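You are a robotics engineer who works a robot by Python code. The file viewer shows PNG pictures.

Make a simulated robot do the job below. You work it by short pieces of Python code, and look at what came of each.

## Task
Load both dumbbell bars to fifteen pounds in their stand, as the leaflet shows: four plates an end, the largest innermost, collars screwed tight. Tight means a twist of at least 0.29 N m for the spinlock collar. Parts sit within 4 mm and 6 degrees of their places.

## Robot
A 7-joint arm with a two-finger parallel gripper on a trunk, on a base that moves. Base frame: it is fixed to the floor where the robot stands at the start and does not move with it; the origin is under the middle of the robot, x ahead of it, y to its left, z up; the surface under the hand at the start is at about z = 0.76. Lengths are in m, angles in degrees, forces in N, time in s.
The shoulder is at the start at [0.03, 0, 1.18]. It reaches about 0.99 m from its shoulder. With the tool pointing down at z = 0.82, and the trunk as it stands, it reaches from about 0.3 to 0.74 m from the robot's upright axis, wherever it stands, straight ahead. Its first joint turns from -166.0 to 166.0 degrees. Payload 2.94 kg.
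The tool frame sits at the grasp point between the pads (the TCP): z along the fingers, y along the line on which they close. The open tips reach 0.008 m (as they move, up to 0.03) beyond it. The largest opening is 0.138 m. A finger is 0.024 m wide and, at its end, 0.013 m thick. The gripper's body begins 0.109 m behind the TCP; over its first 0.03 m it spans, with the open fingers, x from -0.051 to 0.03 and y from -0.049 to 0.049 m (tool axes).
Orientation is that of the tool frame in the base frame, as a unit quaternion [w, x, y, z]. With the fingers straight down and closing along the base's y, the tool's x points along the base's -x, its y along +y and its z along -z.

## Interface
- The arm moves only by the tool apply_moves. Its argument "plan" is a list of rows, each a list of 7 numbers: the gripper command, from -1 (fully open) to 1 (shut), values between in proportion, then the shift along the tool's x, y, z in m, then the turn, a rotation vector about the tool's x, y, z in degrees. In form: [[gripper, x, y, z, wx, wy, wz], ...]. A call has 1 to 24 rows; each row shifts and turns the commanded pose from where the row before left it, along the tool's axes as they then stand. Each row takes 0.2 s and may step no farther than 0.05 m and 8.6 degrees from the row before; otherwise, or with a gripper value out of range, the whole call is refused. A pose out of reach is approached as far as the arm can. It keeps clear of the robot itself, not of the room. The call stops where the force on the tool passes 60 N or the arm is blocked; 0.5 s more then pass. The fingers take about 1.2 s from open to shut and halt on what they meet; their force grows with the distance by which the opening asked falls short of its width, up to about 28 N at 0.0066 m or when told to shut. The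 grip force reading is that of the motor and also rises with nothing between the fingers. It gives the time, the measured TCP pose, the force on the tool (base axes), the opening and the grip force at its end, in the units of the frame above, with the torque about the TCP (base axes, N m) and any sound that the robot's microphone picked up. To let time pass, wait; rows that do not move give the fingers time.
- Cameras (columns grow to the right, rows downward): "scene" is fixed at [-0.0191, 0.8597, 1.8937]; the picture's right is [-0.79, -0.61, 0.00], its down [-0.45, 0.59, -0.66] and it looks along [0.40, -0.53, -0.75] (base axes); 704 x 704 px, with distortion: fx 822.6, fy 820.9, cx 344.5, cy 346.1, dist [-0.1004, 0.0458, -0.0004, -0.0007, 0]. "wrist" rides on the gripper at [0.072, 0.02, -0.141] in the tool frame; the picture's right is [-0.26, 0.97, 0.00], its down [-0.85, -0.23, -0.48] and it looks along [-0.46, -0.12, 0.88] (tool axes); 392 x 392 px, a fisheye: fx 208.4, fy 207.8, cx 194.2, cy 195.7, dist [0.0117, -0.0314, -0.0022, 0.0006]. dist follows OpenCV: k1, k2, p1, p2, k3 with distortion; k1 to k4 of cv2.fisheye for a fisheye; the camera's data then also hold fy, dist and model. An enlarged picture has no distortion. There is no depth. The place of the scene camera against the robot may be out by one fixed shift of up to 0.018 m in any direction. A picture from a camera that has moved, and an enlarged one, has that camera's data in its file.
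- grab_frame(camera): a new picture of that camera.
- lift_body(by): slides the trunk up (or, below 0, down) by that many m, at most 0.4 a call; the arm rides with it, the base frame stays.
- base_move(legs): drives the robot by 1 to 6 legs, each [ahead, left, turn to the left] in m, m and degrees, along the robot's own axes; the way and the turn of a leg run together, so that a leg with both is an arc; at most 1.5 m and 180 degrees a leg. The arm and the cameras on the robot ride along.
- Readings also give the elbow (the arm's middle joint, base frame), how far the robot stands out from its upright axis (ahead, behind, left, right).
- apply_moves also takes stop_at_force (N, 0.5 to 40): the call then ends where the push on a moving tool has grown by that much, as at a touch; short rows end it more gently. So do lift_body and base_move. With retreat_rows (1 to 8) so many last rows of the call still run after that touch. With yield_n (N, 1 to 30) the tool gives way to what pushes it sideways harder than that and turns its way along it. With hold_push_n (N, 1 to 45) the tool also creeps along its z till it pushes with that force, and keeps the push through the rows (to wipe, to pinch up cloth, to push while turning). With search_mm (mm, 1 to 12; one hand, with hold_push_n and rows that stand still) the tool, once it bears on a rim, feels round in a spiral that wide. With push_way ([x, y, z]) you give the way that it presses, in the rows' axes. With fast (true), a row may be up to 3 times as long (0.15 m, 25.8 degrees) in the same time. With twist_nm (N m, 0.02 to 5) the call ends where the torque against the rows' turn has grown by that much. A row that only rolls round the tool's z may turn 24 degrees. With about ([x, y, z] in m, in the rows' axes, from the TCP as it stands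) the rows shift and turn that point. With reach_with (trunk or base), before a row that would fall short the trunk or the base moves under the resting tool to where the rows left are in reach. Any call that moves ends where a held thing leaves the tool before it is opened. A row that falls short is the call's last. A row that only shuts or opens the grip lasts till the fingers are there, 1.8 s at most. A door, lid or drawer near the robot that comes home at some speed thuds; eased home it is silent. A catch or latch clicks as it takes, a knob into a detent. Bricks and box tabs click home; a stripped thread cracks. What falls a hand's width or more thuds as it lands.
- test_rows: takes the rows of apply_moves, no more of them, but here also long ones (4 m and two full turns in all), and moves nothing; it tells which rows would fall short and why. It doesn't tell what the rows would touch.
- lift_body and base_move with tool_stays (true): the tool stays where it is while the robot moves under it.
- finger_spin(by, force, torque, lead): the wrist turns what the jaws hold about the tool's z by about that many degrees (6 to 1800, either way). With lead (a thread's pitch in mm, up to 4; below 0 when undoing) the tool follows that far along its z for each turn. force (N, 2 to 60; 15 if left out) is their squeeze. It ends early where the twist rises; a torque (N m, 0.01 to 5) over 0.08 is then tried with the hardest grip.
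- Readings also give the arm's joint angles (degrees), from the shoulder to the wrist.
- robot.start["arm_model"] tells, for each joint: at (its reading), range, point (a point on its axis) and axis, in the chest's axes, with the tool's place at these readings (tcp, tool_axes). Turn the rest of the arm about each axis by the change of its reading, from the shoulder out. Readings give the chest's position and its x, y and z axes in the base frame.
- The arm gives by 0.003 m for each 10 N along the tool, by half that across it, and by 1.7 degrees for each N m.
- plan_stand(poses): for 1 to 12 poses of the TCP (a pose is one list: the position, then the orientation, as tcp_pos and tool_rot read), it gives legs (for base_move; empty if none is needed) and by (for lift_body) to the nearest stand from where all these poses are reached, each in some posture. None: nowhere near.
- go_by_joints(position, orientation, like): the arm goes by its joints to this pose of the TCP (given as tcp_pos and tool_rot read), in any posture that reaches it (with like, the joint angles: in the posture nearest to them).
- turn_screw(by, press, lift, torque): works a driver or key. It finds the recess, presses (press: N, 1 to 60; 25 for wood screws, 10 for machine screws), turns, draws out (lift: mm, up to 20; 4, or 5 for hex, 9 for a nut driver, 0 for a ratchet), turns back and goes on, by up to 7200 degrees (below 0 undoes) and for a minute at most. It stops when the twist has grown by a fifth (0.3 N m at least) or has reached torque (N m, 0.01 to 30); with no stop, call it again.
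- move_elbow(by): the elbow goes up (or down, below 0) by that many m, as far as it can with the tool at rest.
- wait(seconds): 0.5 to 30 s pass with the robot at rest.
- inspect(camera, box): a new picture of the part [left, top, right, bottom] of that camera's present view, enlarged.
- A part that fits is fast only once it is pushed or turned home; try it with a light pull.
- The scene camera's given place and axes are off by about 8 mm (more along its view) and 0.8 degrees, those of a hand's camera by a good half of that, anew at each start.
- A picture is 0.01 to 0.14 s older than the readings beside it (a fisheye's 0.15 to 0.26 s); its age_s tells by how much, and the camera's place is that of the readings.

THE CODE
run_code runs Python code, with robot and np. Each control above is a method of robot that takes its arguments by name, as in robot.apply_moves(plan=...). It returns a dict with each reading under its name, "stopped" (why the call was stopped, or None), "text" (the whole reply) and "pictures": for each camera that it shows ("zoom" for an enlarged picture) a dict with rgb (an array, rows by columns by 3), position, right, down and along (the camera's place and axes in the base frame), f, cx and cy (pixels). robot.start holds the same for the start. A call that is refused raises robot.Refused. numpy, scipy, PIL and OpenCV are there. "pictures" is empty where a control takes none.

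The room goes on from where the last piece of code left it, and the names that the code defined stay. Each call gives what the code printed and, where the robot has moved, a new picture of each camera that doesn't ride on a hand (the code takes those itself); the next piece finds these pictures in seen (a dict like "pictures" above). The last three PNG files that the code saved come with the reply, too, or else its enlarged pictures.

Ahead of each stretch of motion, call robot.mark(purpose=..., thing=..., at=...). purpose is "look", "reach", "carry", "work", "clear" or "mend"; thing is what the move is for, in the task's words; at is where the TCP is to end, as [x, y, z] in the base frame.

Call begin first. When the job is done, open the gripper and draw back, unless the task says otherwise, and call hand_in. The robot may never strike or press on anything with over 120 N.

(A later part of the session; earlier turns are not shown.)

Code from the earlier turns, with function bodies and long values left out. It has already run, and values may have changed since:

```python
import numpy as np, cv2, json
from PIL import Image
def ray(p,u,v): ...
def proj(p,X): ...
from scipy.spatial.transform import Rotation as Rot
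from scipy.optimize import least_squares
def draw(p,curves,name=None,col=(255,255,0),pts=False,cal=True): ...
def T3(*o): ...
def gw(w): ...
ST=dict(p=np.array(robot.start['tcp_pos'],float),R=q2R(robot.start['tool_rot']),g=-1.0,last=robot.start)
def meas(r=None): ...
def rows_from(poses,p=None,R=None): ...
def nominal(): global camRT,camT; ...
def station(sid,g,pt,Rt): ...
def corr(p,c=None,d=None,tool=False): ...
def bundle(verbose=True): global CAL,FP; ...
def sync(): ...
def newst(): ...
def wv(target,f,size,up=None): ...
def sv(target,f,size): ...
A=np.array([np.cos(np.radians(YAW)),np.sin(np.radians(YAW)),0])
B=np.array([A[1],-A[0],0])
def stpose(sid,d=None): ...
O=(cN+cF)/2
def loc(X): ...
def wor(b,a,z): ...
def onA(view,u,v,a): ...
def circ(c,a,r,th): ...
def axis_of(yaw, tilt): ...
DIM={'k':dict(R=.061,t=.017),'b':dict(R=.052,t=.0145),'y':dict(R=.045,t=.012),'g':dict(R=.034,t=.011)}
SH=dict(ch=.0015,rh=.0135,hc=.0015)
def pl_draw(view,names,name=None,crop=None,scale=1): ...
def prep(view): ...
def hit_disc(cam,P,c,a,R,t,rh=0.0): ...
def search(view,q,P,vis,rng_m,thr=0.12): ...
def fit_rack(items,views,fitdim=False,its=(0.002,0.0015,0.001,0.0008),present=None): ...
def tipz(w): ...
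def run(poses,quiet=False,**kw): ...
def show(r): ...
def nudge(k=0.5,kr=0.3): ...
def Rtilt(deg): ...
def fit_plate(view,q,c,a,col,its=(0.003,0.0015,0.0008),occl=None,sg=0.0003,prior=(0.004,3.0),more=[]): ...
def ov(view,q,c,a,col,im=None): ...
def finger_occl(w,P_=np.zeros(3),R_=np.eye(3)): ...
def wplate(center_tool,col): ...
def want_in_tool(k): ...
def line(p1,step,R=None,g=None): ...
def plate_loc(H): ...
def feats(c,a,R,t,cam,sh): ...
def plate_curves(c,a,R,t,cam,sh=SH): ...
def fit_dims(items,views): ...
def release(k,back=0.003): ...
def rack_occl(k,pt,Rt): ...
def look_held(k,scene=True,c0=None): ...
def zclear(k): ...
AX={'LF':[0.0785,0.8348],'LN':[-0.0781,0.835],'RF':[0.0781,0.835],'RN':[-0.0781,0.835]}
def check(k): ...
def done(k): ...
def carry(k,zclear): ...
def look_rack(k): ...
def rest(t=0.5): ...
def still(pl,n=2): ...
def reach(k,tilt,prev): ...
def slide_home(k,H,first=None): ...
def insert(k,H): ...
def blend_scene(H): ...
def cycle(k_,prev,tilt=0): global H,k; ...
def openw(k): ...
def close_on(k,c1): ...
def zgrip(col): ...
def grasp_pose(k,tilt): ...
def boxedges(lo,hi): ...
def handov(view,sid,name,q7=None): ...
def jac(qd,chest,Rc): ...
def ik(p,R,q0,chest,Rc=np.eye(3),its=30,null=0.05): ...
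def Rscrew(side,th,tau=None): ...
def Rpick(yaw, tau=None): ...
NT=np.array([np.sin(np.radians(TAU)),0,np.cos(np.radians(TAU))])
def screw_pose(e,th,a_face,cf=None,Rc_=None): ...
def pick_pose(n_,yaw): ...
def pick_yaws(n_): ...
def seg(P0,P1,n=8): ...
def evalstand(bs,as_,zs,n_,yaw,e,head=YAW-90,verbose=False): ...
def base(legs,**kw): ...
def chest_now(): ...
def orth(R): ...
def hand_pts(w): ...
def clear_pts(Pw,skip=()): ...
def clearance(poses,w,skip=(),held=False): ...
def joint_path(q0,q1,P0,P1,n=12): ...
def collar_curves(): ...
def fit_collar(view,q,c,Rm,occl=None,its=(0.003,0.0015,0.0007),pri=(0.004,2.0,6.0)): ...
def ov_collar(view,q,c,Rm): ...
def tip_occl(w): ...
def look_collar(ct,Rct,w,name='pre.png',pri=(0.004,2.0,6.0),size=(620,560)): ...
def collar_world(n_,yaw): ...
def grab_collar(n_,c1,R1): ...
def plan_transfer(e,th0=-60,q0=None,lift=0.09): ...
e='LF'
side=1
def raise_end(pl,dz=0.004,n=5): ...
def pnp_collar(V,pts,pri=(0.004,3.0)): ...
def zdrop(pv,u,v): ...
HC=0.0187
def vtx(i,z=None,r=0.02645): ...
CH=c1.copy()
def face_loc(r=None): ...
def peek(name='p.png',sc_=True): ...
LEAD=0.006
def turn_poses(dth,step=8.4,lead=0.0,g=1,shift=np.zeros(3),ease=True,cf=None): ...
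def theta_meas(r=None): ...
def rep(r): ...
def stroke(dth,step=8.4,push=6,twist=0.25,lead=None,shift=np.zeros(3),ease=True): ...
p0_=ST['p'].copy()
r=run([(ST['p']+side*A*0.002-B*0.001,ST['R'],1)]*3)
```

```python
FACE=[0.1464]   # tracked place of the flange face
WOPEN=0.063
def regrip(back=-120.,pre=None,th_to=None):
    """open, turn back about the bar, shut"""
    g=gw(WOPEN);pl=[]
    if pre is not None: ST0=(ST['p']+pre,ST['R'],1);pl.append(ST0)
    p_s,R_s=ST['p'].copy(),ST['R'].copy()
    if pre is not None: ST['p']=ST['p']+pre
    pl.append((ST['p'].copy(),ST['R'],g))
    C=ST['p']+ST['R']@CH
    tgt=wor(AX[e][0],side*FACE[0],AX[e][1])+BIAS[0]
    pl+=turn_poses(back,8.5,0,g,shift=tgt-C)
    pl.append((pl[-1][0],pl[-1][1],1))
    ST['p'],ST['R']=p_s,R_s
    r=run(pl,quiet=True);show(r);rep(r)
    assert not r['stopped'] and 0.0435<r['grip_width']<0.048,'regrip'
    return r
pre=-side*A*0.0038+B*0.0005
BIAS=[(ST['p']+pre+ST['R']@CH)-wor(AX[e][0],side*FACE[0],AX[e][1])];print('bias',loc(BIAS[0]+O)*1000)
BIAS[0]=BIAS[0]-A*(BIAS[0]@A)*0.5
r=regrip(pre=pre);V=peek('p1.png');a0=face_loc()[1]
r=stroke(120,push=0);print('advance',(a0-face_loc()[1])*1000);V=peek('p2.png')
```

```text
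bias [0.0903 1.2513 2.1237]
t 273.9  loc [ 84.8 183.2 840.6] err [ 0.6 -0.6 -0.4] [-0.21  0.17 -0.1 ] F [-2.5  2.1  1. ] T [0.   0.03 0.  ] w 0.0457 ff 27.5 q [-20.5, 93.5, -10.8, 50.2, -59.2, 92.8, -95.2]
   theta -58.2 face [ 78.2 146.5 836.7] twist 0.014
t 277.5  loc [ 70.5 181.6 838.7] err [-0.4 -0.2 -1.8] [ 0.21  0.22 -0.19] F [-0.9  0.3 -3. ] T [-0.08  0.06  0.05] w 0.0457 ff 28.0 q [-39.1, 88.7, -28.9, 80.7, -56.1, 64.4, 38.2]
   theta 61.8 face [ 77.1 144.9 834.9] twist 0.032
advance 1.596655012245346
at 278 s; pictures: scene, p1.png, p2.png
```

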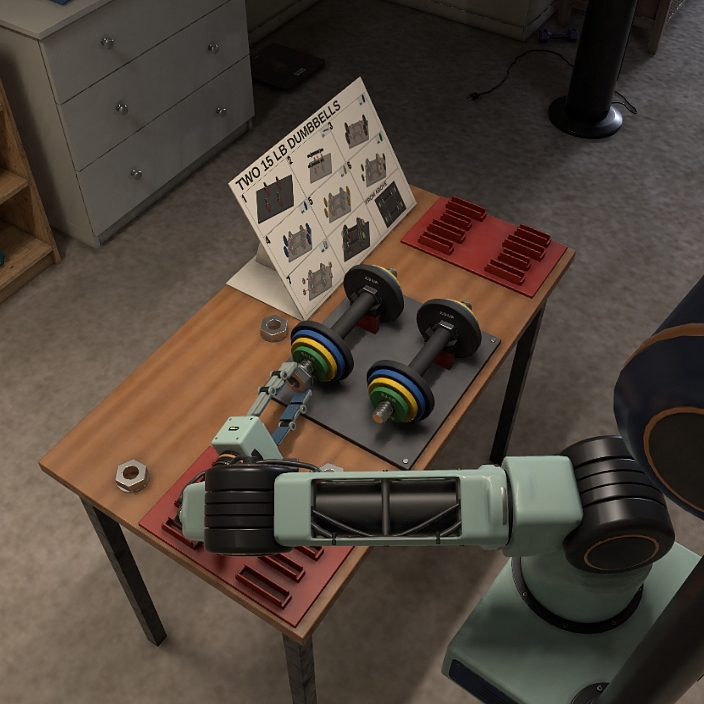

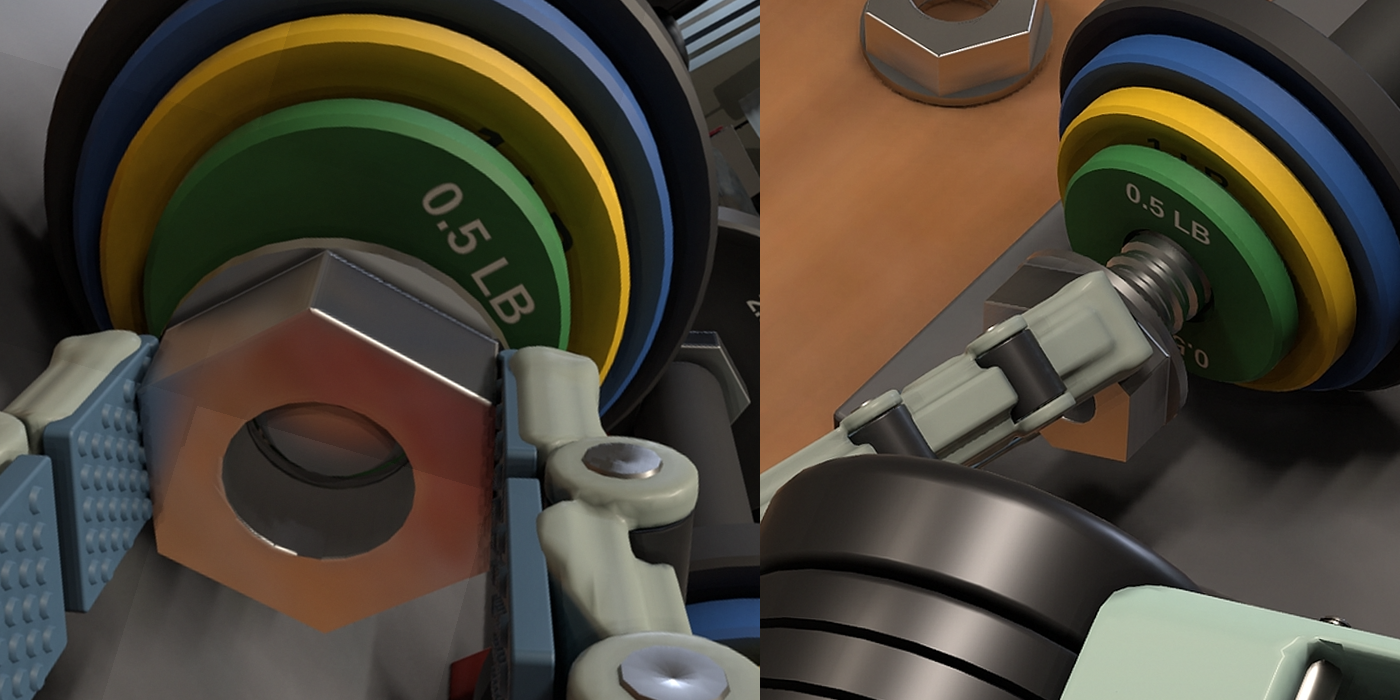

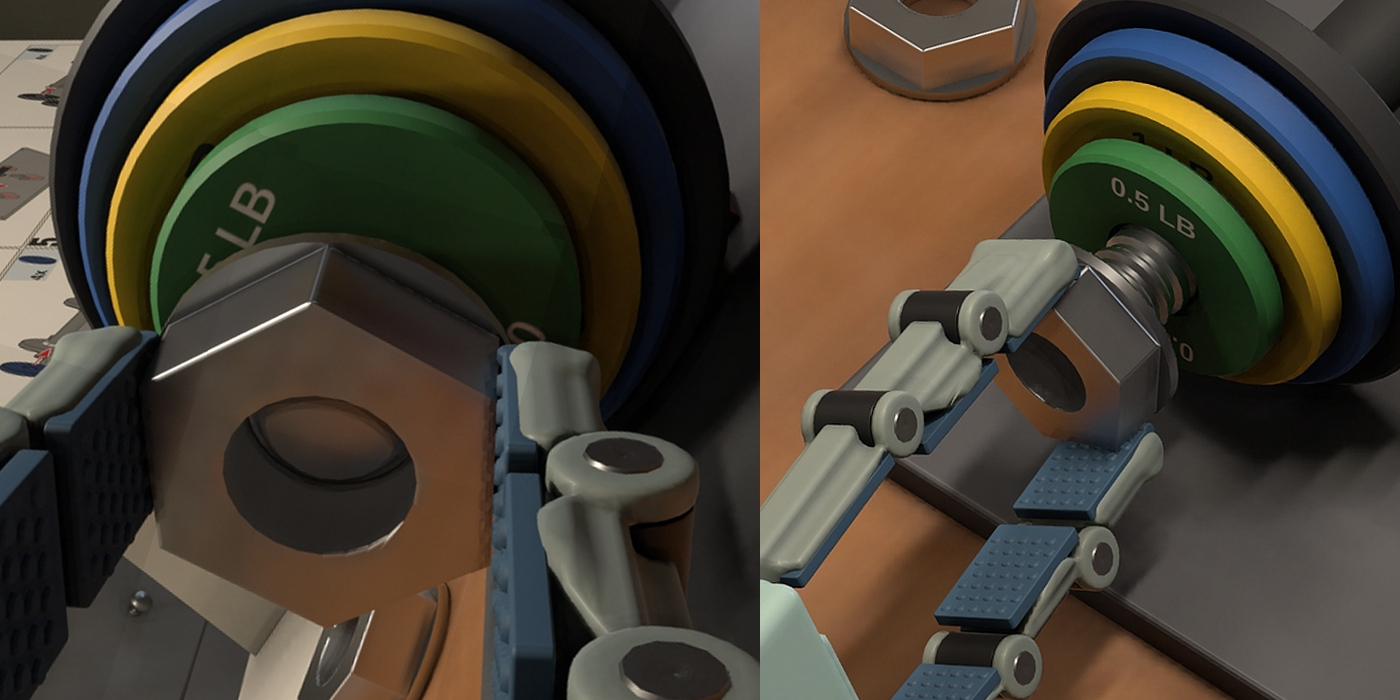

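```python
def gap_fit(V,a_face,draw_=None):
    sid=V['st'];pt,Rt=stpose(sid);q=corr(V);cam=q['position'];ax=side*A
    b0,z0=AX[e];tg,ty=DIM['g']['t'],DIM['y']['t']
    x=np.zeros(4);th=np.linspace(0,2*np.pi,90,endpoint=False)
    def model(x):
        o=wor(b0+x[0],0,z0+x[1]);ag=0.1216+x[2];af=ag+(a_face-0.1216)+x[3];sag=np.array([0,0,-.0006])
        C={}
        for col,ac in(('g',ag-tg/2),('y',ag-tg-ty/2)):
            Cc,vis=feats(o+ax*ac+sag,A,DIM[col]['R'],DIM[col]['t'],cam,SH)
            for f in('rimB','rimF','face','faceB'): C[col+f]=(Cc[f],vis[f])
        C['hole']=(circ(o+ax*(af+HC-0.0002),A,0.0132,th),np.ones(90,bool))
        return C,o,ag,af
    fo=finger_occl(0.046,pt,Rt)
    for rng in(0.003,0.0015,0.0008):
        C,o,ag,af=model(x);M=[]
        for f,(P,v) in C.items():
            v=v.copy()
            if f!='hole':
                v&=~fo(cam,P)&~hit_disc(cam,P,o+ax*(af+HC/2),A,0.029,HC*1.1)
                if f[0]=='y': v&=~hit_disc(cam,P,o+ax*(ag-tg/2),A,0.0365,tg)
            idx,uv,n,ppm=search(V,q,P,v,rng,thr=0.15)
            if len(idx): M.append((f,idx,uv,n,ppm))
        def res(x):
            C=model(x)[0]
            return np.concatenate([((proj(q,C[f][0][idx])-uv)*n).sum(1)/ppm/0.0002 for f,idx,uv,n,ppm in M]+[x[:2]/0.001,x[2:3]/0.001,x[3:]/0.004])
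        s=least_squares(res,x,loss='cauchy',x_scale=0.001);x=s.x
    C,o,ag,af=model(x);hres=[((proj(q,C[f][0][idx])-uv)*n).sum(1)/ppm for f,idx,uv,n,ppm in M if f=='hole']
    ct=Rt.T@(o+ax*af-pt)
    print('   gap',round((af-ag)*1000,1),'axis',np.round(np.array([b0+x[0],z0+x[1]])*1000,1),'green face',round(ag*1000,1),'collar face',round(af*1000,1),'in tool',np.round(ct*1000,1),'inl',round(np.mean(np.abs(s.fun)<1),2),'hole',int(np.sum(np.abs(hres[0])<0.0003)) if hres else 0)
    if draw_:
        im=np.ascontiguousarray(V['rgb']).copy()
        for f,idx,uv,n,ppm in M:
            for p_ in proj(q,C[f][0][idx]): cv2.circle(im,(int(round(p_[0]*16)),int(round(p_[1]*16))),20,(255,0,255),-1,cv2.LINE_AA,4)
        Image.fromarray(im).save(draw_)
    return af-ag,af,ct
gap_fit(V,0.1448,'g.png')
```

```text
gap 25.0 axis [ 77.6 834.7] green face 119.2 collar face 144.2 in tool [-0.9  0.2 38.2] inl 0.73 hole 55
at 278 s; pictures: g.png
```

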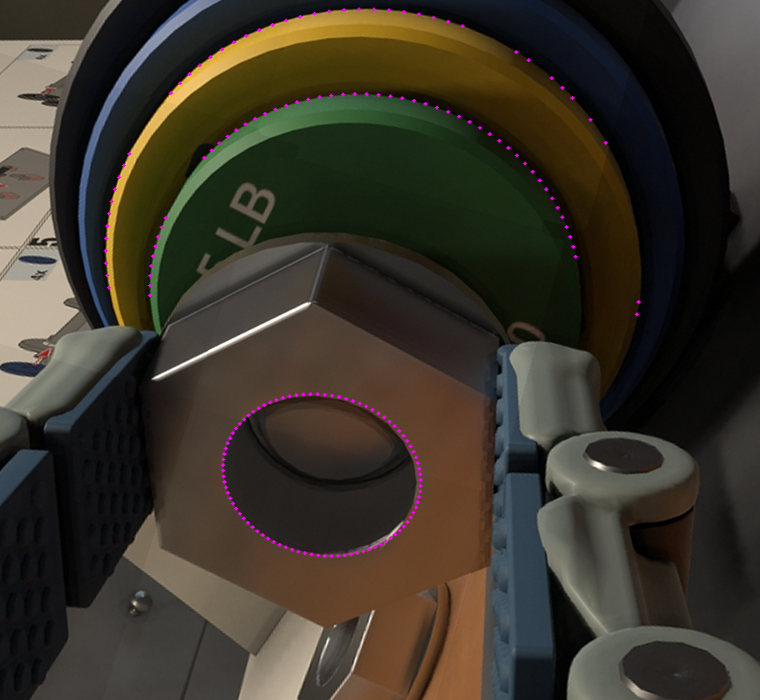

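```python
LOG=[]
def after(name='p.png',sc_=False):
    V=peek(name,sc_);gap,af,ct=gap_fit(V,FACE[0]);LOG.append((gap,af))
    if abs(af-FACE[0])<0.003: FACE[0]=0.5*FACE[0]+0.5*af
    else: raise Exception('collar not where expected')
    return gap
def one(twist=0.25,name='p.png',sc_=False):
    regrip(back=-120)
    r=stroke(120,push=0,twist=twist);FACE[0]-=LEAD/3
    assert not r['stopped'],'stroke stopped'
    F=np.array(r['contact_force'])
    return after(name,sc_)
FACE[0]=0.1445;BIAS[0]=np.array([0,0,0.0015])+A*0.0005
for i in range(3): gap=one(sc_=(i==2))
```

```text
t 283.0  loc [ 83.9 181.2 840.5] err [-0.3 -0.6  0.1] [-0.23  0.08 -0.37] F [-0.6  1.3 -1.1] T [-0.04 -0.06 -0.01] w 0.0457 ff 27.7 q [-20.6, 93.8, -11.0, 50.1, -58.9, 92.7, -95.1]
   theta -58.1 face [ 77.1 144.4 836.6] twist -0.052
t 286.7  loc [ 71.8 181.1 840.2] err [1.  1.4 0.3] [0.36 0.39 0.12] F [-1.7  0.5 -8. ] T [ 0.38  0.09 -0.07] w 0.0457 ff 27.9 q [-38.9, 88.1, -28.7, 81.3, -57.0, 64.1, 38.5]
   theta 61.6 face [ 78.7 144.4 836.3] twist 0.032
   gap 23.0 axis [ 77.8 836.3] green face 119.8 collar face 142.8 in tool [ 0.4  0.3 38.9] inl 0.7 hole 44
t 293.0  loc [ 85.9 180.1 840.1] err [ 1.8  0.2 -0.3] [ 0.06  0.19 -0.12] F [-0.  -0.5  0. ] T [-0.03 -0.05  0.03] w 0.0457 ff 27.2 q [-20.4, 93.2, -10.8, 50.8, -59.3, 92.3, -95.3]
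   theta -58.2 face [ 79.3 143.4 836. ] twist -0.048
t 296.6  loc [ 69.1 178.6 840.6] err [-1.7  0.7  0.7] [-0.02  0.03 -0.14] F [-3.2 -0.3 -4.4] T [ 0.03 -0.    0.06] w 0.0457 ff 27.9 q [-39.0, 88.2, -28.8, 81.5, -57.0, 64.2, 39.0]
   theta 62.0 face [ 75.8 141.8 837. ] twist -0.043
   gap 20.7 axis [ 76.7 836.4] green face 119.4 collar face 140.1 in tool [-1.1  0.3 39.5] inl 0.71 hole 41
t 302.8  loc [ 86.1 179.2 840.5] err [2.  1.6 0.1] [0.18 0.09 0.  ] F [ 3.1 -0.9  0.2] T [ 0.1  -0.09 -0.06] w 0.0457 ff 27.9 q [-20.3, 92.6, -10.9, 51.8, -59.4, 91.8, -94.9]
   theta -58.1 face [ 79.6 142.5 836.3] twist -0.076
t 306.4  loc [ 69.5 177.5 839.9] err [-1.3  1.8 -0. ] [-0.03 -0.04 -0.22] F [-2.6 -0.9 -4.6] T [ 0.04  0.09 -0.02] w 0.0457 ff 27.8 q [-38.9, 88.0, -29.0, 81.7, -56.9, 64.1, 38.8]
   theta 62.0 face [ 76.1 140.7 836.3] twist 0.048
   gap 19.0 axis [ 76.9 835.7] green face 119.6 collar face 138.6 in tool [-1.1  0.2 39.7] inl 0.71 hole 52
at 306 s; pictures: scene, p.png
```

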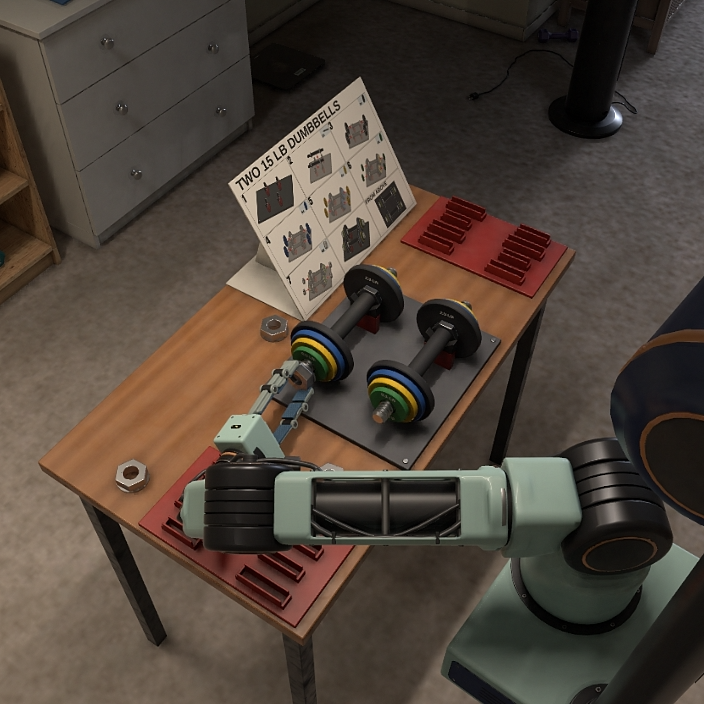

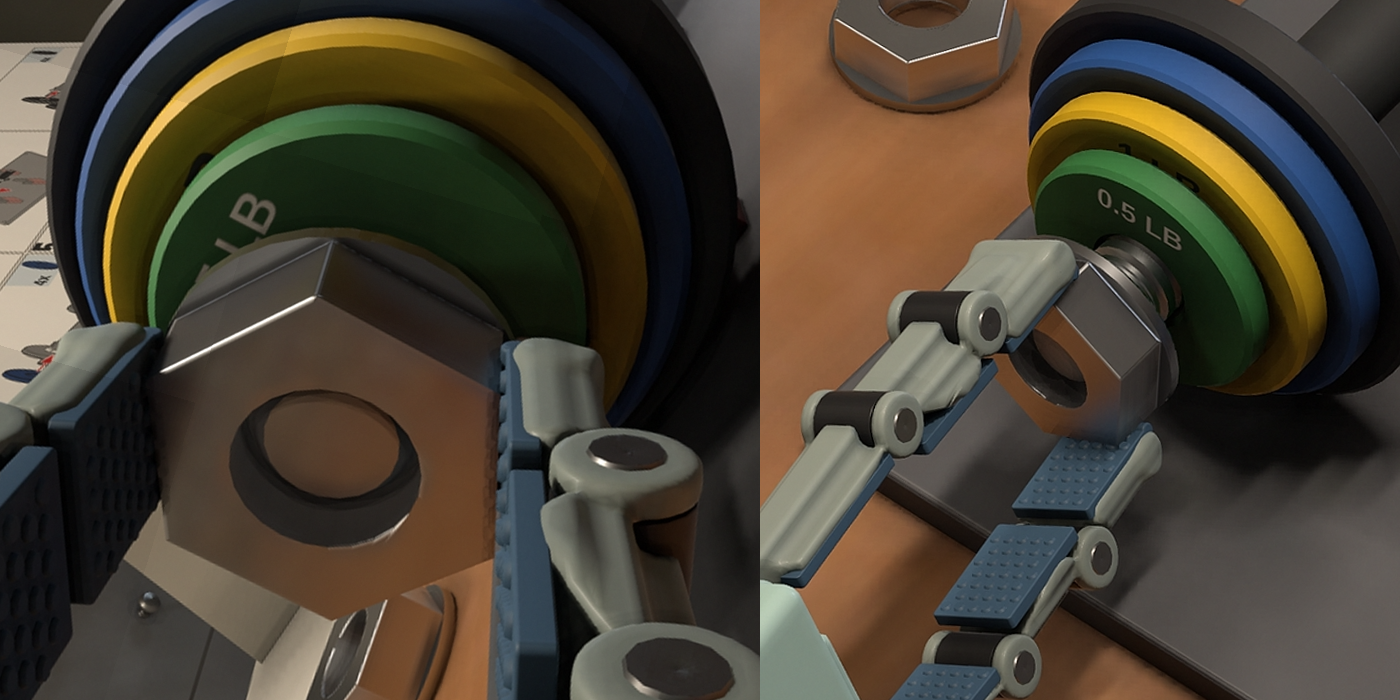

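```python
BIAS[0]=np.array([0,0,0.0009])-A*0.0004
for i in range(7): gap=one(sc_=(i==6))
```

```text
t 311.8  loc [ 85.7 177.6 839.5] err [ 1.6  2.8 -0.3] [ 0.19  0.02 -0.08] F [ 3.2  0.7 -0.6] T [-0.07 -0.01  0.  ] w 0.0457 ff 27.8 q [-20.2, 92.3, -11.0, 51.9, -59.3, 91.8, -95.0]
   theta -58.0 face [ 79.1 140.9 835.3] twist 0.012
t 315.4  loc [ 70.  175.6 841.1] err [-0.7  2.8  1.8] [0.28 0.14 0.04] F [-2.2  2.6 -8.1] T [ 0.11  0.14 -0.02] w 0.0457 ff 28.0 q [-39.1, 88.3, -29.5, 81.8, -56.6, 63.4, 38.7]
   theta 61.9 face [ 76.9 138.9 837.3] twist 0.079
   gap 17.2 axis [ 77.7 836.7] green face 119.0 collar face 136.1 in tool [-1.2  0.2 40.6] inl 0.69 hole 49
t 321.8  loc [ 85.4 177.  838.3] err [ 1.2  4.3 -1.5] [ 0.28 -0.09 -0.14] F [ 0.2 -0.8  0.7] T [0.17 0.05 0.04] w 0.0457 ff 27.7 q [-20.3, 92.7, -11.2, 51.7, -59.0, 91.5, -94.8]
   theta -57.9 face [ 78.8 140.2 834. ] twist 0.044
t 325.4  loc [ 70.3 176.  840.1] err [-0.5  5.4  0.8] [0.45 0.22 0.08] F [ -5.1   0.8 -10.7] T [0.15 0.18 0.08] w 0.0457 ff 27.4 q [-39.1, 88.5, -29.6, 81.6, -56.4, 63.0, 38.6]
   theta 61.8 face [ 77.1 139.3 836.2] twist 0.086
   gap 14.7 axis [ 77.2 836.1] green face 120.6 collar face 135.3 in tool [-0.   0.2 41.5] inl 0.72 hole 46
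t 331.4  loc [ 85.2 175.  840.9] err [1.1 3.8 1.1] [ 0.13 -0.14  0.07] F [ 5.2 -1.3 -0.6] T [-0.11 -0.05 -0.03] w 0.0457 ff 28.1 q [-20.2, 92.8, -11.5, 51.6, -59.1, 91.2, -94.8]
   theta -57.9 face [ 78.7 138.2 836.7] twist -0.026
t 335.7  loc [ 69.6 172.5 840.6] err [-1.2  3.3  1.3] [ 0.26  0.06 -0.04] F [ -3.5  -0.3 -11.5] T [ 0.14  0.15 -0.02] w 0.0457 ff 27.4 q [-39.3, 88.9, -30.0, 81.7, -56.0, 62.7, 38.7]
   theta 61.9 face [ 76.4 135.7 836.8] twist 0.059
   gap 12.9 axis [ 77.8 836. ] green face 118.7 collar face 131.5 in tool [-1.5  0.2 42. ] inl 0.73 hole 47
t 341.6  loc [ 85.5 173.5 840.1] err [1.4 5.  0.3] [ 0.14 -0.15 -0.27] F [2.1 1.  0. ] T [ 0.1  -0.03  0.01] w 0.0457 ff 27.4 q [-20.1, 93.4, -11.7, 50.9, -58.8, 91.3, -95.0]
   theta -57.9 face [ 78.8 136.8 835.9] twist -0.018
t 345.8  loc [ 69.7 170.8 840.5] err [-1.1  4.3  1.2] [0.41 0.23 0.27] F [ -3.6  -0.9 -10.3] T [-0.07  0.12  0.1 ] w 0.0457 ff 28.0 q [-39.1, 89.3, -30.1, 81.5, -56.1, 62.3, 38.9]
   theta 61.8 face [ 76.7 134.2 836.6] twist 0.03
   gap 10.7 axis [ 77.4 836.1] green face 119.0 collar face 129.7 in tool [-0.7  0.1 42. ] inl 0.71 hole 45
t 352.3  loc [ 85.2 172.4 840.7] err [1.  6.1 0.9] [0.64 0.03 0.13] F [ 2.6 -1.4  0.5] T [ 0.29 -0.09  0.23] w 0.0457 ff 28.3 q [-20.0, 93.3, -11.6, 51.3, -58.9, 90.6, -95.0]
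   theta -58.0 face [ 78.7 135.6 836.2] twist -0.083
t 356.6  loc [ 69.7 170.7 841.5] err [-1.1  6.5  2.2] [ 0.31  0.32 -0.12] F [ -7.3   1.2 -10.9] T [0.07 0.17 0.03] w 0.0457 ff 28.0 q [-39.0, 89.7, -30.2, 80.9, -55.8, 62.5, 38.6]
   theta 61.7 face [ 76.4 134.  837.6] twist 0.064
   gap 9.2 axis [ 77.6 836.8] green face 119.8 collar face 129.0 in tool [-1.1  0.2 42.6] inl 0.69 hole 38
t 362.6  loc [ 86.7 171.  841.8] err [2.5 6.1 2. ] [ 0.31 -0.08  0.04] F [ 3.6 -0.6  0.6] T [ 0.14 -0.08 -0.01] w 0.0457 ff 27.7 q [-20.0, 93.8, -11.9, 50.6, -58.9, 90.8, -94.9]
   theta -57.9 face [ 80.1 134.2 837.5] twist -0.069
t 366.4  loc [ 68.  168.8 840.9] err [-2.8  5.9  1.6] [ 0.17  0.39 -0.  ] F [-2.5 -2.7 -8.8] T [0.12 0.16 0.05] w 0.0457 ff 27.6 q [-39.2, 90.1, -30.5, 81.0, -55.6, 62.3, 38.6]
   theta 61.6 face [ 74.7 132.  837.1] twist 0.093
   gap 7.6 axis [ 77.  835.9] green face 119.1 collar face 126.7 in tool [-2.1  0.2 43.1] inl 0.72 hole 51
t 372.4  loc [ 86.3 170.2 841. ] err [2.2 7.2 1.2] [0.33 0.07 0.05] F [ 7.4 -0.1  0.6] T [-0.08 -0.07 -0.1 ] w 0.0457 ff 27.5 q [-19.9, 94.3, -12.1, 50.1, -58.7, 90.7, -95.1]
   theta -58.1 face [ 79.8 133.4 836.7] twist -0.047
t 377.0  loc [ 68.7 168.  839.9] err [-2.1  7.1  0.6] [ 0.19  0.3  -0.27] F [-3.3 -2.1 -8.2] T [0.13 0.18 0.05] w 0.0457 ff 28.1 q [-38.9, 89.7, -30.3, 81.1, -55.6, 62.4, 38.4]
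   theta 61.7 face [ 75.3 131.2 836.1] twist 0.114
   gap 5.4 axis [ 77.4 835.1] green face 120.1 collar face 125.5 in tool [-1.9  0.2 43.6] inl 0.7 hole 43
at 377 s; pictures: scene, p.png
```

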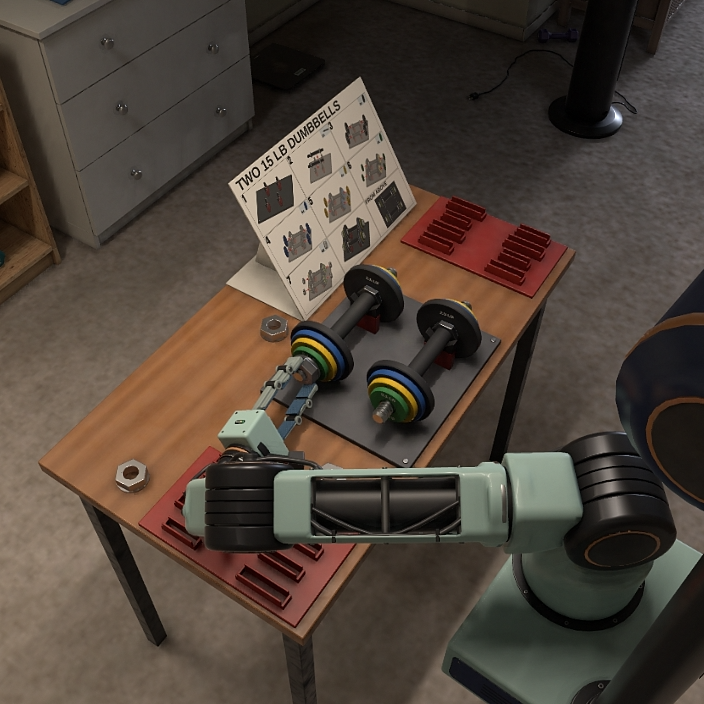

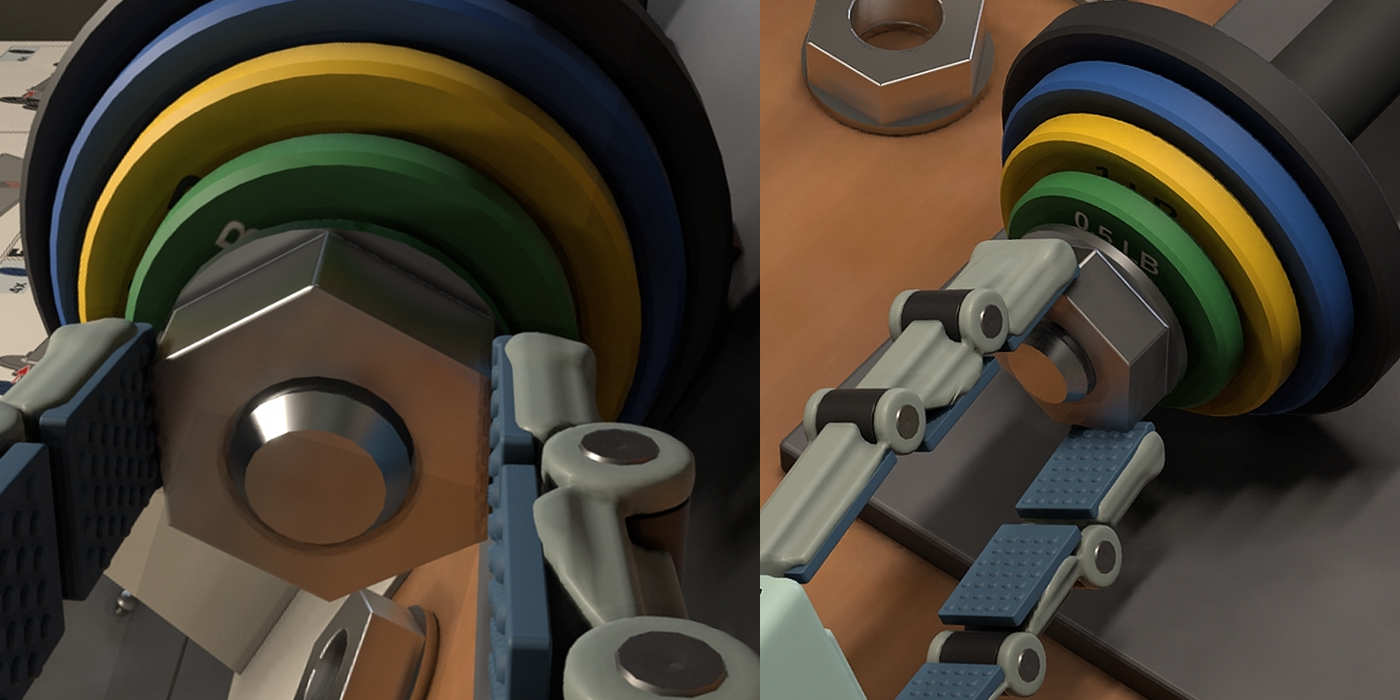

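```python
def resync(kp=0.8):
    r=ST['last'];pt,Rt=meas(r);F=np.array(r['contact_force'])
    if r['finger_force']>10: 
        Fa=A*(F@A);est=pt-Fa*0.0003-(F-Fa)*0.00015
    else: est=pt
    ST['p']=ST['p']+kp*(est-ST['p'])
    ST['R']=Rot.from_rotvec(0.3*Rot.from_matrix(Rt@ST['R'].T).as_rotvec()).as_matrix()@ST['R']
def regrip(back=-120.,pre=None):
    g=gw(WOPEN);resync(0.7)
    p_s,R_s=ST['p'].copy(),ST['R'].copy();pl=[]
    if pre is not None: ST['p']=ST['p']+pre;pl.append((ST['p'].copy(),ST['R'],1))
    pl.append((ST['p'].copy(),ST['R'],g))
    C=ST['p']+ST['R']@CH
    tgt=wor(AX[e][0],side*FACE[0],AX[e][1])+BIAS[0]
    tp=turn_poses(back,8.3,0,g,shift=tgt-C)
    # bring the lean back to its nominal on the way
    thn=np.degrees(Rot.from_matrix(tp[-1][1]@Rscrew(side,0).T).as_rotvec()@(-side*A));w=Rot.from_matrix(Rscrew(side,thn)@tp[-1][1].T).as_rotvec()
    w=w*min(1,np.radians(1.0)/max(np.linalg.norm(w),1e-9))
    for i,(p,R,g_) in enumerate(tp):
        R2=Rot.from_rotvec(w*(i+1)/len(tp)).as_matrix()@R;pl.append((p+R@CH-R2@CH,R2,g_))
    pl.append((pl[-1][0],pl[-1][1],1))
    ST['p'],ST['R']=p_s,R_s
    r=run(pl,quiet=True);show(r);rep(r)
    assert not r['stopped'] and 0.0435<r['grip_width']<0.048,'regrip'
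    return r
BIAS[0]=np.array([0,0,0.0003])+side*A*0.0008
resync(0.7)
gap=one()
regrip();r=stroke(120,step=5.3,push=0,twist=0.25);FACE[0]-=LEAD/3*(theta_meas()+58)/120;gap=after(sc_=True)
```

```text
t 383.1  loc [ 86.2 161.3 840.5] err [ 2.  -1.3  1.3] [ 0.3  -0.16  0.12] F [ 2.9 -1.3  0.3] T [-0.06 -0.09 -0.02] w 0.0457 ff 27.7 q [-19.3, 93.8, -12.4, 51.0, -59.1, 90.0, -95.0]
   theta -58.0 face [ 79.7 124.5 836.2] twist -0.076
t 387.0  loc [ 69.8 159.6 839.7] err [-1. -1.  1.] [-0.1   0.47 -0.35] F [-5.4 -2.9 -4.3] T [ 0.18  0.12 -0.14] w 0.0457 ff 27.6 q [-38.5, 90.4, -31.0, 80.9, -55.8, 61.7, 38.4]
   theta 61.4 face [ 76.4 122.8 836.1] twist 0.07
   gap 4.3 axis [ 78.1 835. ] green face 119.7 collar face 124.0 in tool [-2.9  0.2 36.7] inl 0.74 hole 41
t 392.9  loc [ 86.7 162.  840.7] err [2.6 1.  1.5] [-0.02 -0.18  0.11] F [0.2 0.3 0.5] T [0.13 0.   0.14] w 0.0457 ff 27.7 q [-19.4, 94.5, -12.6, 50.1, -58.9, 90.3, -95.4]
   theta -58.1 face [ 80.2 125.3 836.6] twist -0.002
t 396.5 STOP loc [ 76.2 160.1 844.5] err [0.3 0.  1.9] [-0.15 -0.19  0.1 ] F [-1.  -1.7 -1.8] T [-0.05 -0.49  0.25] w 0.0457 ff 28.1 q [-29.4, 84.8, -21.8, 75.8, -57.8, 68.7, -14.7]
   > stopped in row 16: the torque grew by the amount asked; the commanded pose is now the measured one
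   theta 13.2 face [ 78.  123.3 837.1] twist -0.498
   gap 3.9 axis [ 78.  835.2] green face 119.0 collar face 122.9 in tool [-2.3  0.2 38.5] inl 0.77 hole 40
at 396 s; pictures: scene, p.png
```

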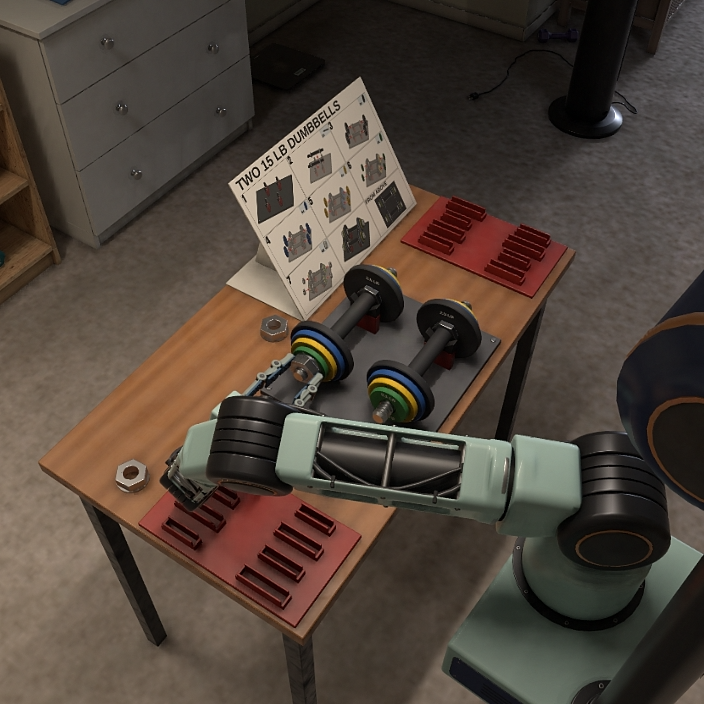

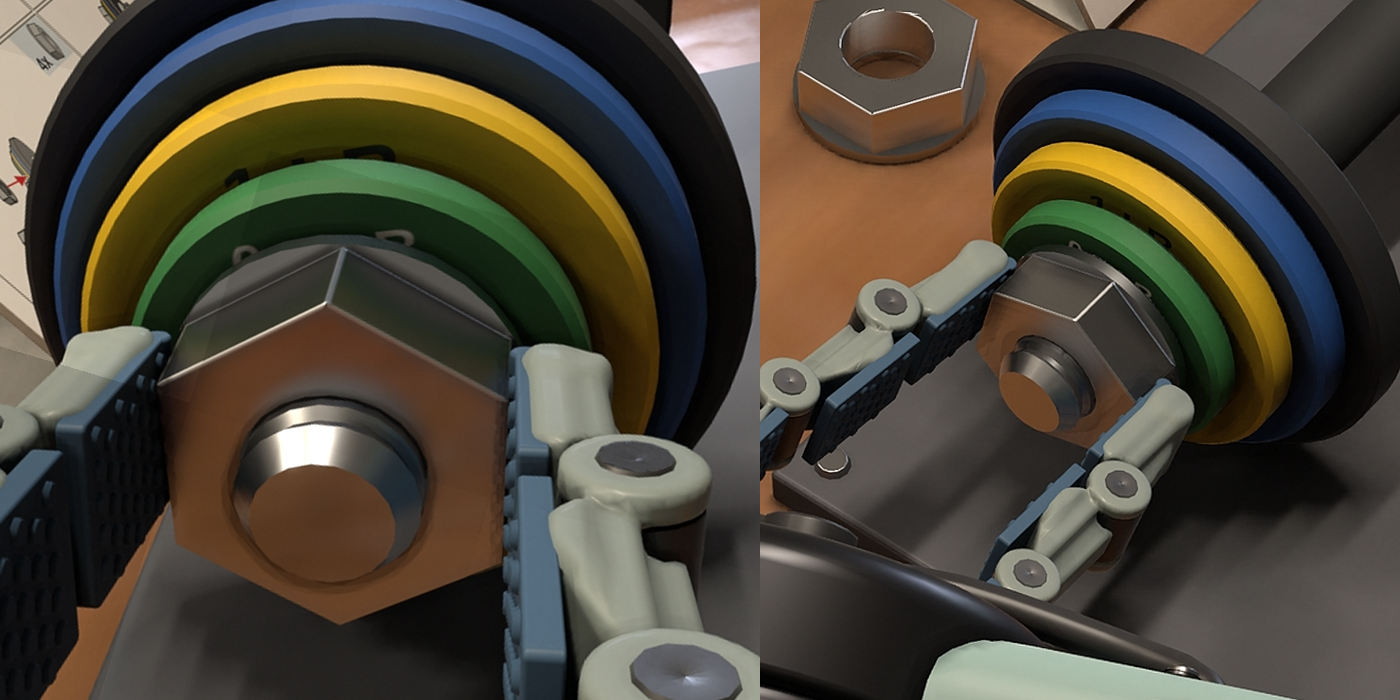

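```python
r=rest();rep(r);print(r['text'])
newst()
S=sv(wor(.078,.125,.835),9000,(900,800))
th=np.linspace(0,2*np.pi,50);o=wor(.0781,0,.835)
def ring(a,r_,dz=0): return circ(o+side*A*a+[0,0,dz],A,r_,th)
im=draw(S,[ring(.1505,.009),ring(.1394,.0131),ring(.1207,.027),ring(.1207,.0337,-.0006)],pts=True,col=(255,0,255))
Image.fromarray(np.hstack([S['rgb'],im])).save('S.png')
```

```text
t 397.0  loc [ 76.2 160.1 844.5] err [0.3 0.  1.9] [-0.3   0.12 -0.06] F [ 0.1 -1.1 -2. ] T [-0.01 -0.35 -0.24] w 0.0457 ff 27.7 q [-29.4, 84.7, -21.7, 75.8, -57.8, 68.7, -15.0]
   > mean force: [-0.12, -0.12, -1.06]
   theta 12.9 face [ 77.8 123.3 837.2] twist -0.352
clock: 397.0
tcp_pos: [0.5673, 0.2347, 0.8445]
tool_rot: [-0.369, -0.511, 0.574, -0.523]
contact_force: [0.2, -1.1, -2.0]
mean force: [-0.12, -0.12, -1.06]
ft_torque: [0.01, -0.35, -0.24]
grip_width: 0.0457
finger_force: 27.7
joint angles: [-29.4, 84.7, -21.7, 75.8, -57.8, 68.7, -15.0]
elbow: [0.3491, 0.5379, 1.1899]
trunk travel left (down, up): [-0.409, 0.045]
robot x, y, heading: [-0.0058, 0.3722, -0.3]
stands out: [0.614, 0.283, 0.283, 0.283]
chest position: [-0.0034, 0.3733, 1.1884]
chest axes: [[1.0, -0.0063, -0.0001], [0.0063, 1.0, 0.0001], [0.0001, -0.0001, 1.0]]
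at 397 s; pictures: scene, S.png
```

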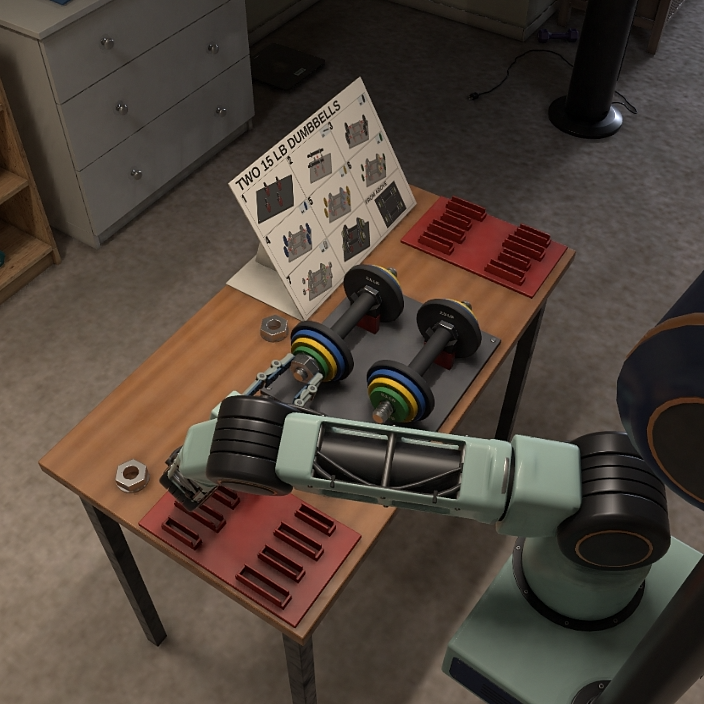

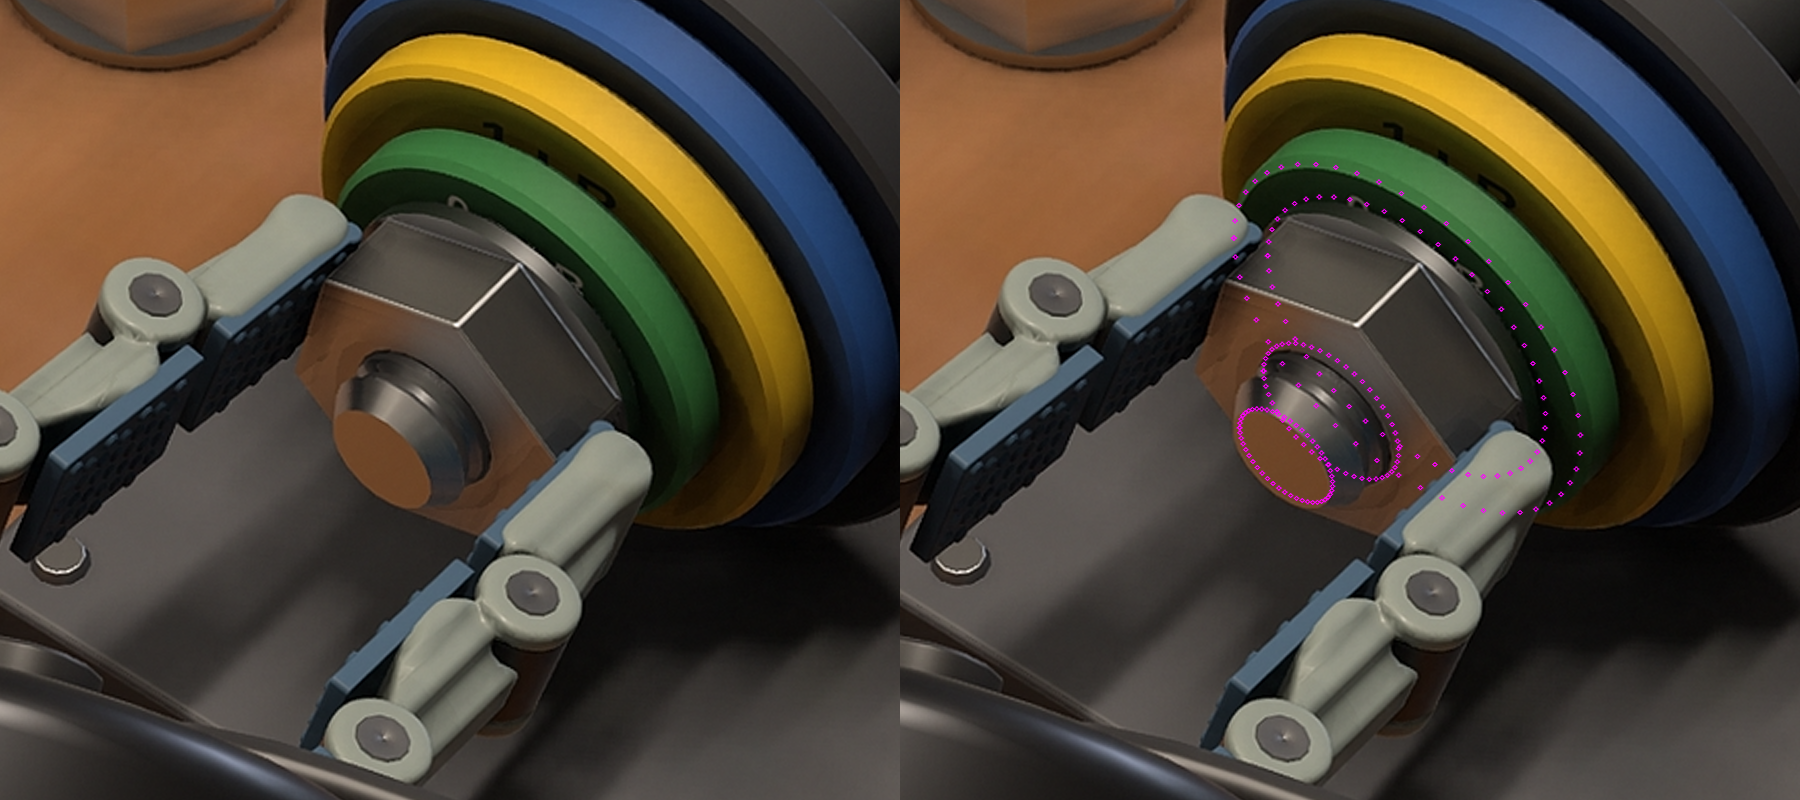

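```python
qs=corr(S)
def circfit(view,q,a,r_,sel,o_,rng=0.0012):
    th=np.linspace(0,2*np.pi,120,endpoint=False);P=circ(o_+side*A*a,A,r_,th)
    idx,uv,n,ppm=search(view,q,P,sel(th),rng,thr=0.2);return th[idx],uv,n,ppm
# tip face first: gives the axis up to the view ray
o=wor(.0781,0,.835)
th_,uv,n,ppm=circfit(S,qs,.1513,.0092,lambda t:t>-1,o)
def rs(x): return ((proj(qs,circ(wor(.0781+x[0],side*x[1],.835),A,x[2],th_))-uv)*n).sum(1)/ppm/0.0001
s=least_squares(rs,[0,.1513,.009],loss='cauchy',x_scale=.001);print('tip db,a,r',s.x*1000)
o=wor(.0781+s.x[0],0,.835)
def on_cyl(u,v,r_):
    oo,d=ray(qs,u,v);p=oo-o;p2=p-A*(p@A);d2=d-A*(d@A)
    aa=d2@d2;bb=2*p2@d2;cc=p2@p2-r_**2;t=(-bb-np.sqrt(bb*bb-4*aa*cc))/(2*aa);X=loc(oo+d*t)
    return round(X[1]*1000,1),round(np.degrees(np.arctan2(-(X[0]-loc(o)[0]),X[2]-.835)),1)
print('hex top',on_cyl(457,324,.02645),on_cyl(556,457,.02645),'hex bottom',on_cyl(519,265,.02645),on_cyl(617,396,.02645))
print('flange back',on_cyl(531,251,.027),on_cyl(490,227,.027),'flange front',on_cyl(521,262,.027))
print('green rim crease',on_cyl(566,219,.035),on_cyl(520,190,.035),'green back',on_cyl(598,189,.035))
Image.fromarray(S['rgb'][100:500,330:730]).resize((1200,1200),Image.BICUBIC).save('S.png')
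```

```text
tip db,a,r [  0.0518 151.4911   9.4315]
hex top (np.float64(140.4), np.float64(12.9)) (np.float64(140.5), np.float64(70.8)) hex bottom (np.float64(125.4), np.float64(13.3)) (np.float64(125.3), np.float64(70.9))
flange back (np.float64(122.4), np.float64(13.1)) (np.float64(122.9), np.float64(-2.9)) flange front (np.float64(125.1), np.float64(13.4))
green rim crease (np.float64(119.1), np.float64(16.8)) (np.float64(119.8), np.float64(3.1)) green back (np.float64(111.3), np.float64(17.1))
at 397 s; pictures: S.png
```

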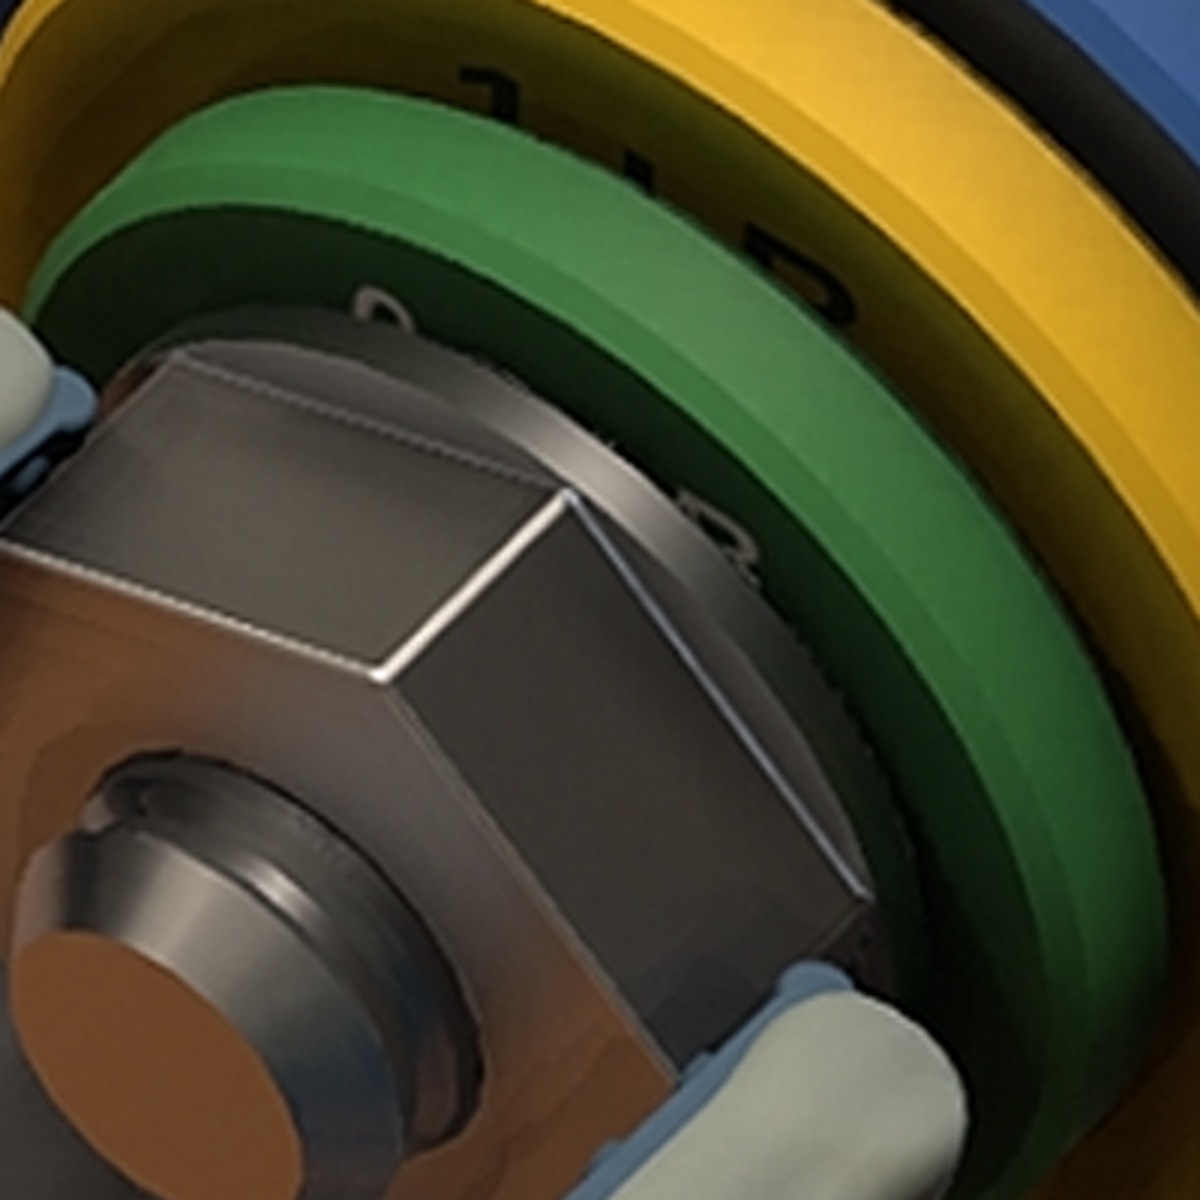

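```python
def creep(d,n=1,hold=1):
    pl=turn_poses(d,abs(d)/n+1e-6,LEAD,ease=False)
    r=run(still(pl,hold),quiet=True);F=np.array(r['contact_force']);Tq=np.array(r['ft_torque']);pt,Rt=meas(r)
    tw=float((Tq+np.cross(-(Rt@CH),F))@(side*A))
    thc=np.degrees(Rot.from_matrix(ST['R']@Rscrew(side,0).T).as_rotvec()@(-side*A))
    print('t',r['clock'],'cmd',round(thc,1),'theta',round(theta_meas(r),2),'twist',round(tw,3),'F',r['contact_force'],'T',r['ft_torque'],'w',r['grip_width'],r['ff'] if 'ff' in r else '',[l for l in r['text'].split('\n') if 'sound' in l or 'heard' in l or 'crack' in l])
    return tw
ST['p'],ST['R']=meas()
for i in range(8):
    tw=creep(1.0)
    if tw>0.38: break
```

```text
t 397.4 cmd 13.9 theta 13.08 twist 0.133 F [0.1, -1.3, -2.5] T [0.03, 0.14, 0.32] w 0.0457  []
t 398.0 cmd 14.9 theta 13.49 twist 0.593 F [0.2, 0.6, -0.9] T [0.08, 0.6, 0.03] w 0.0457  []
at 398 s; pictures: scene
```

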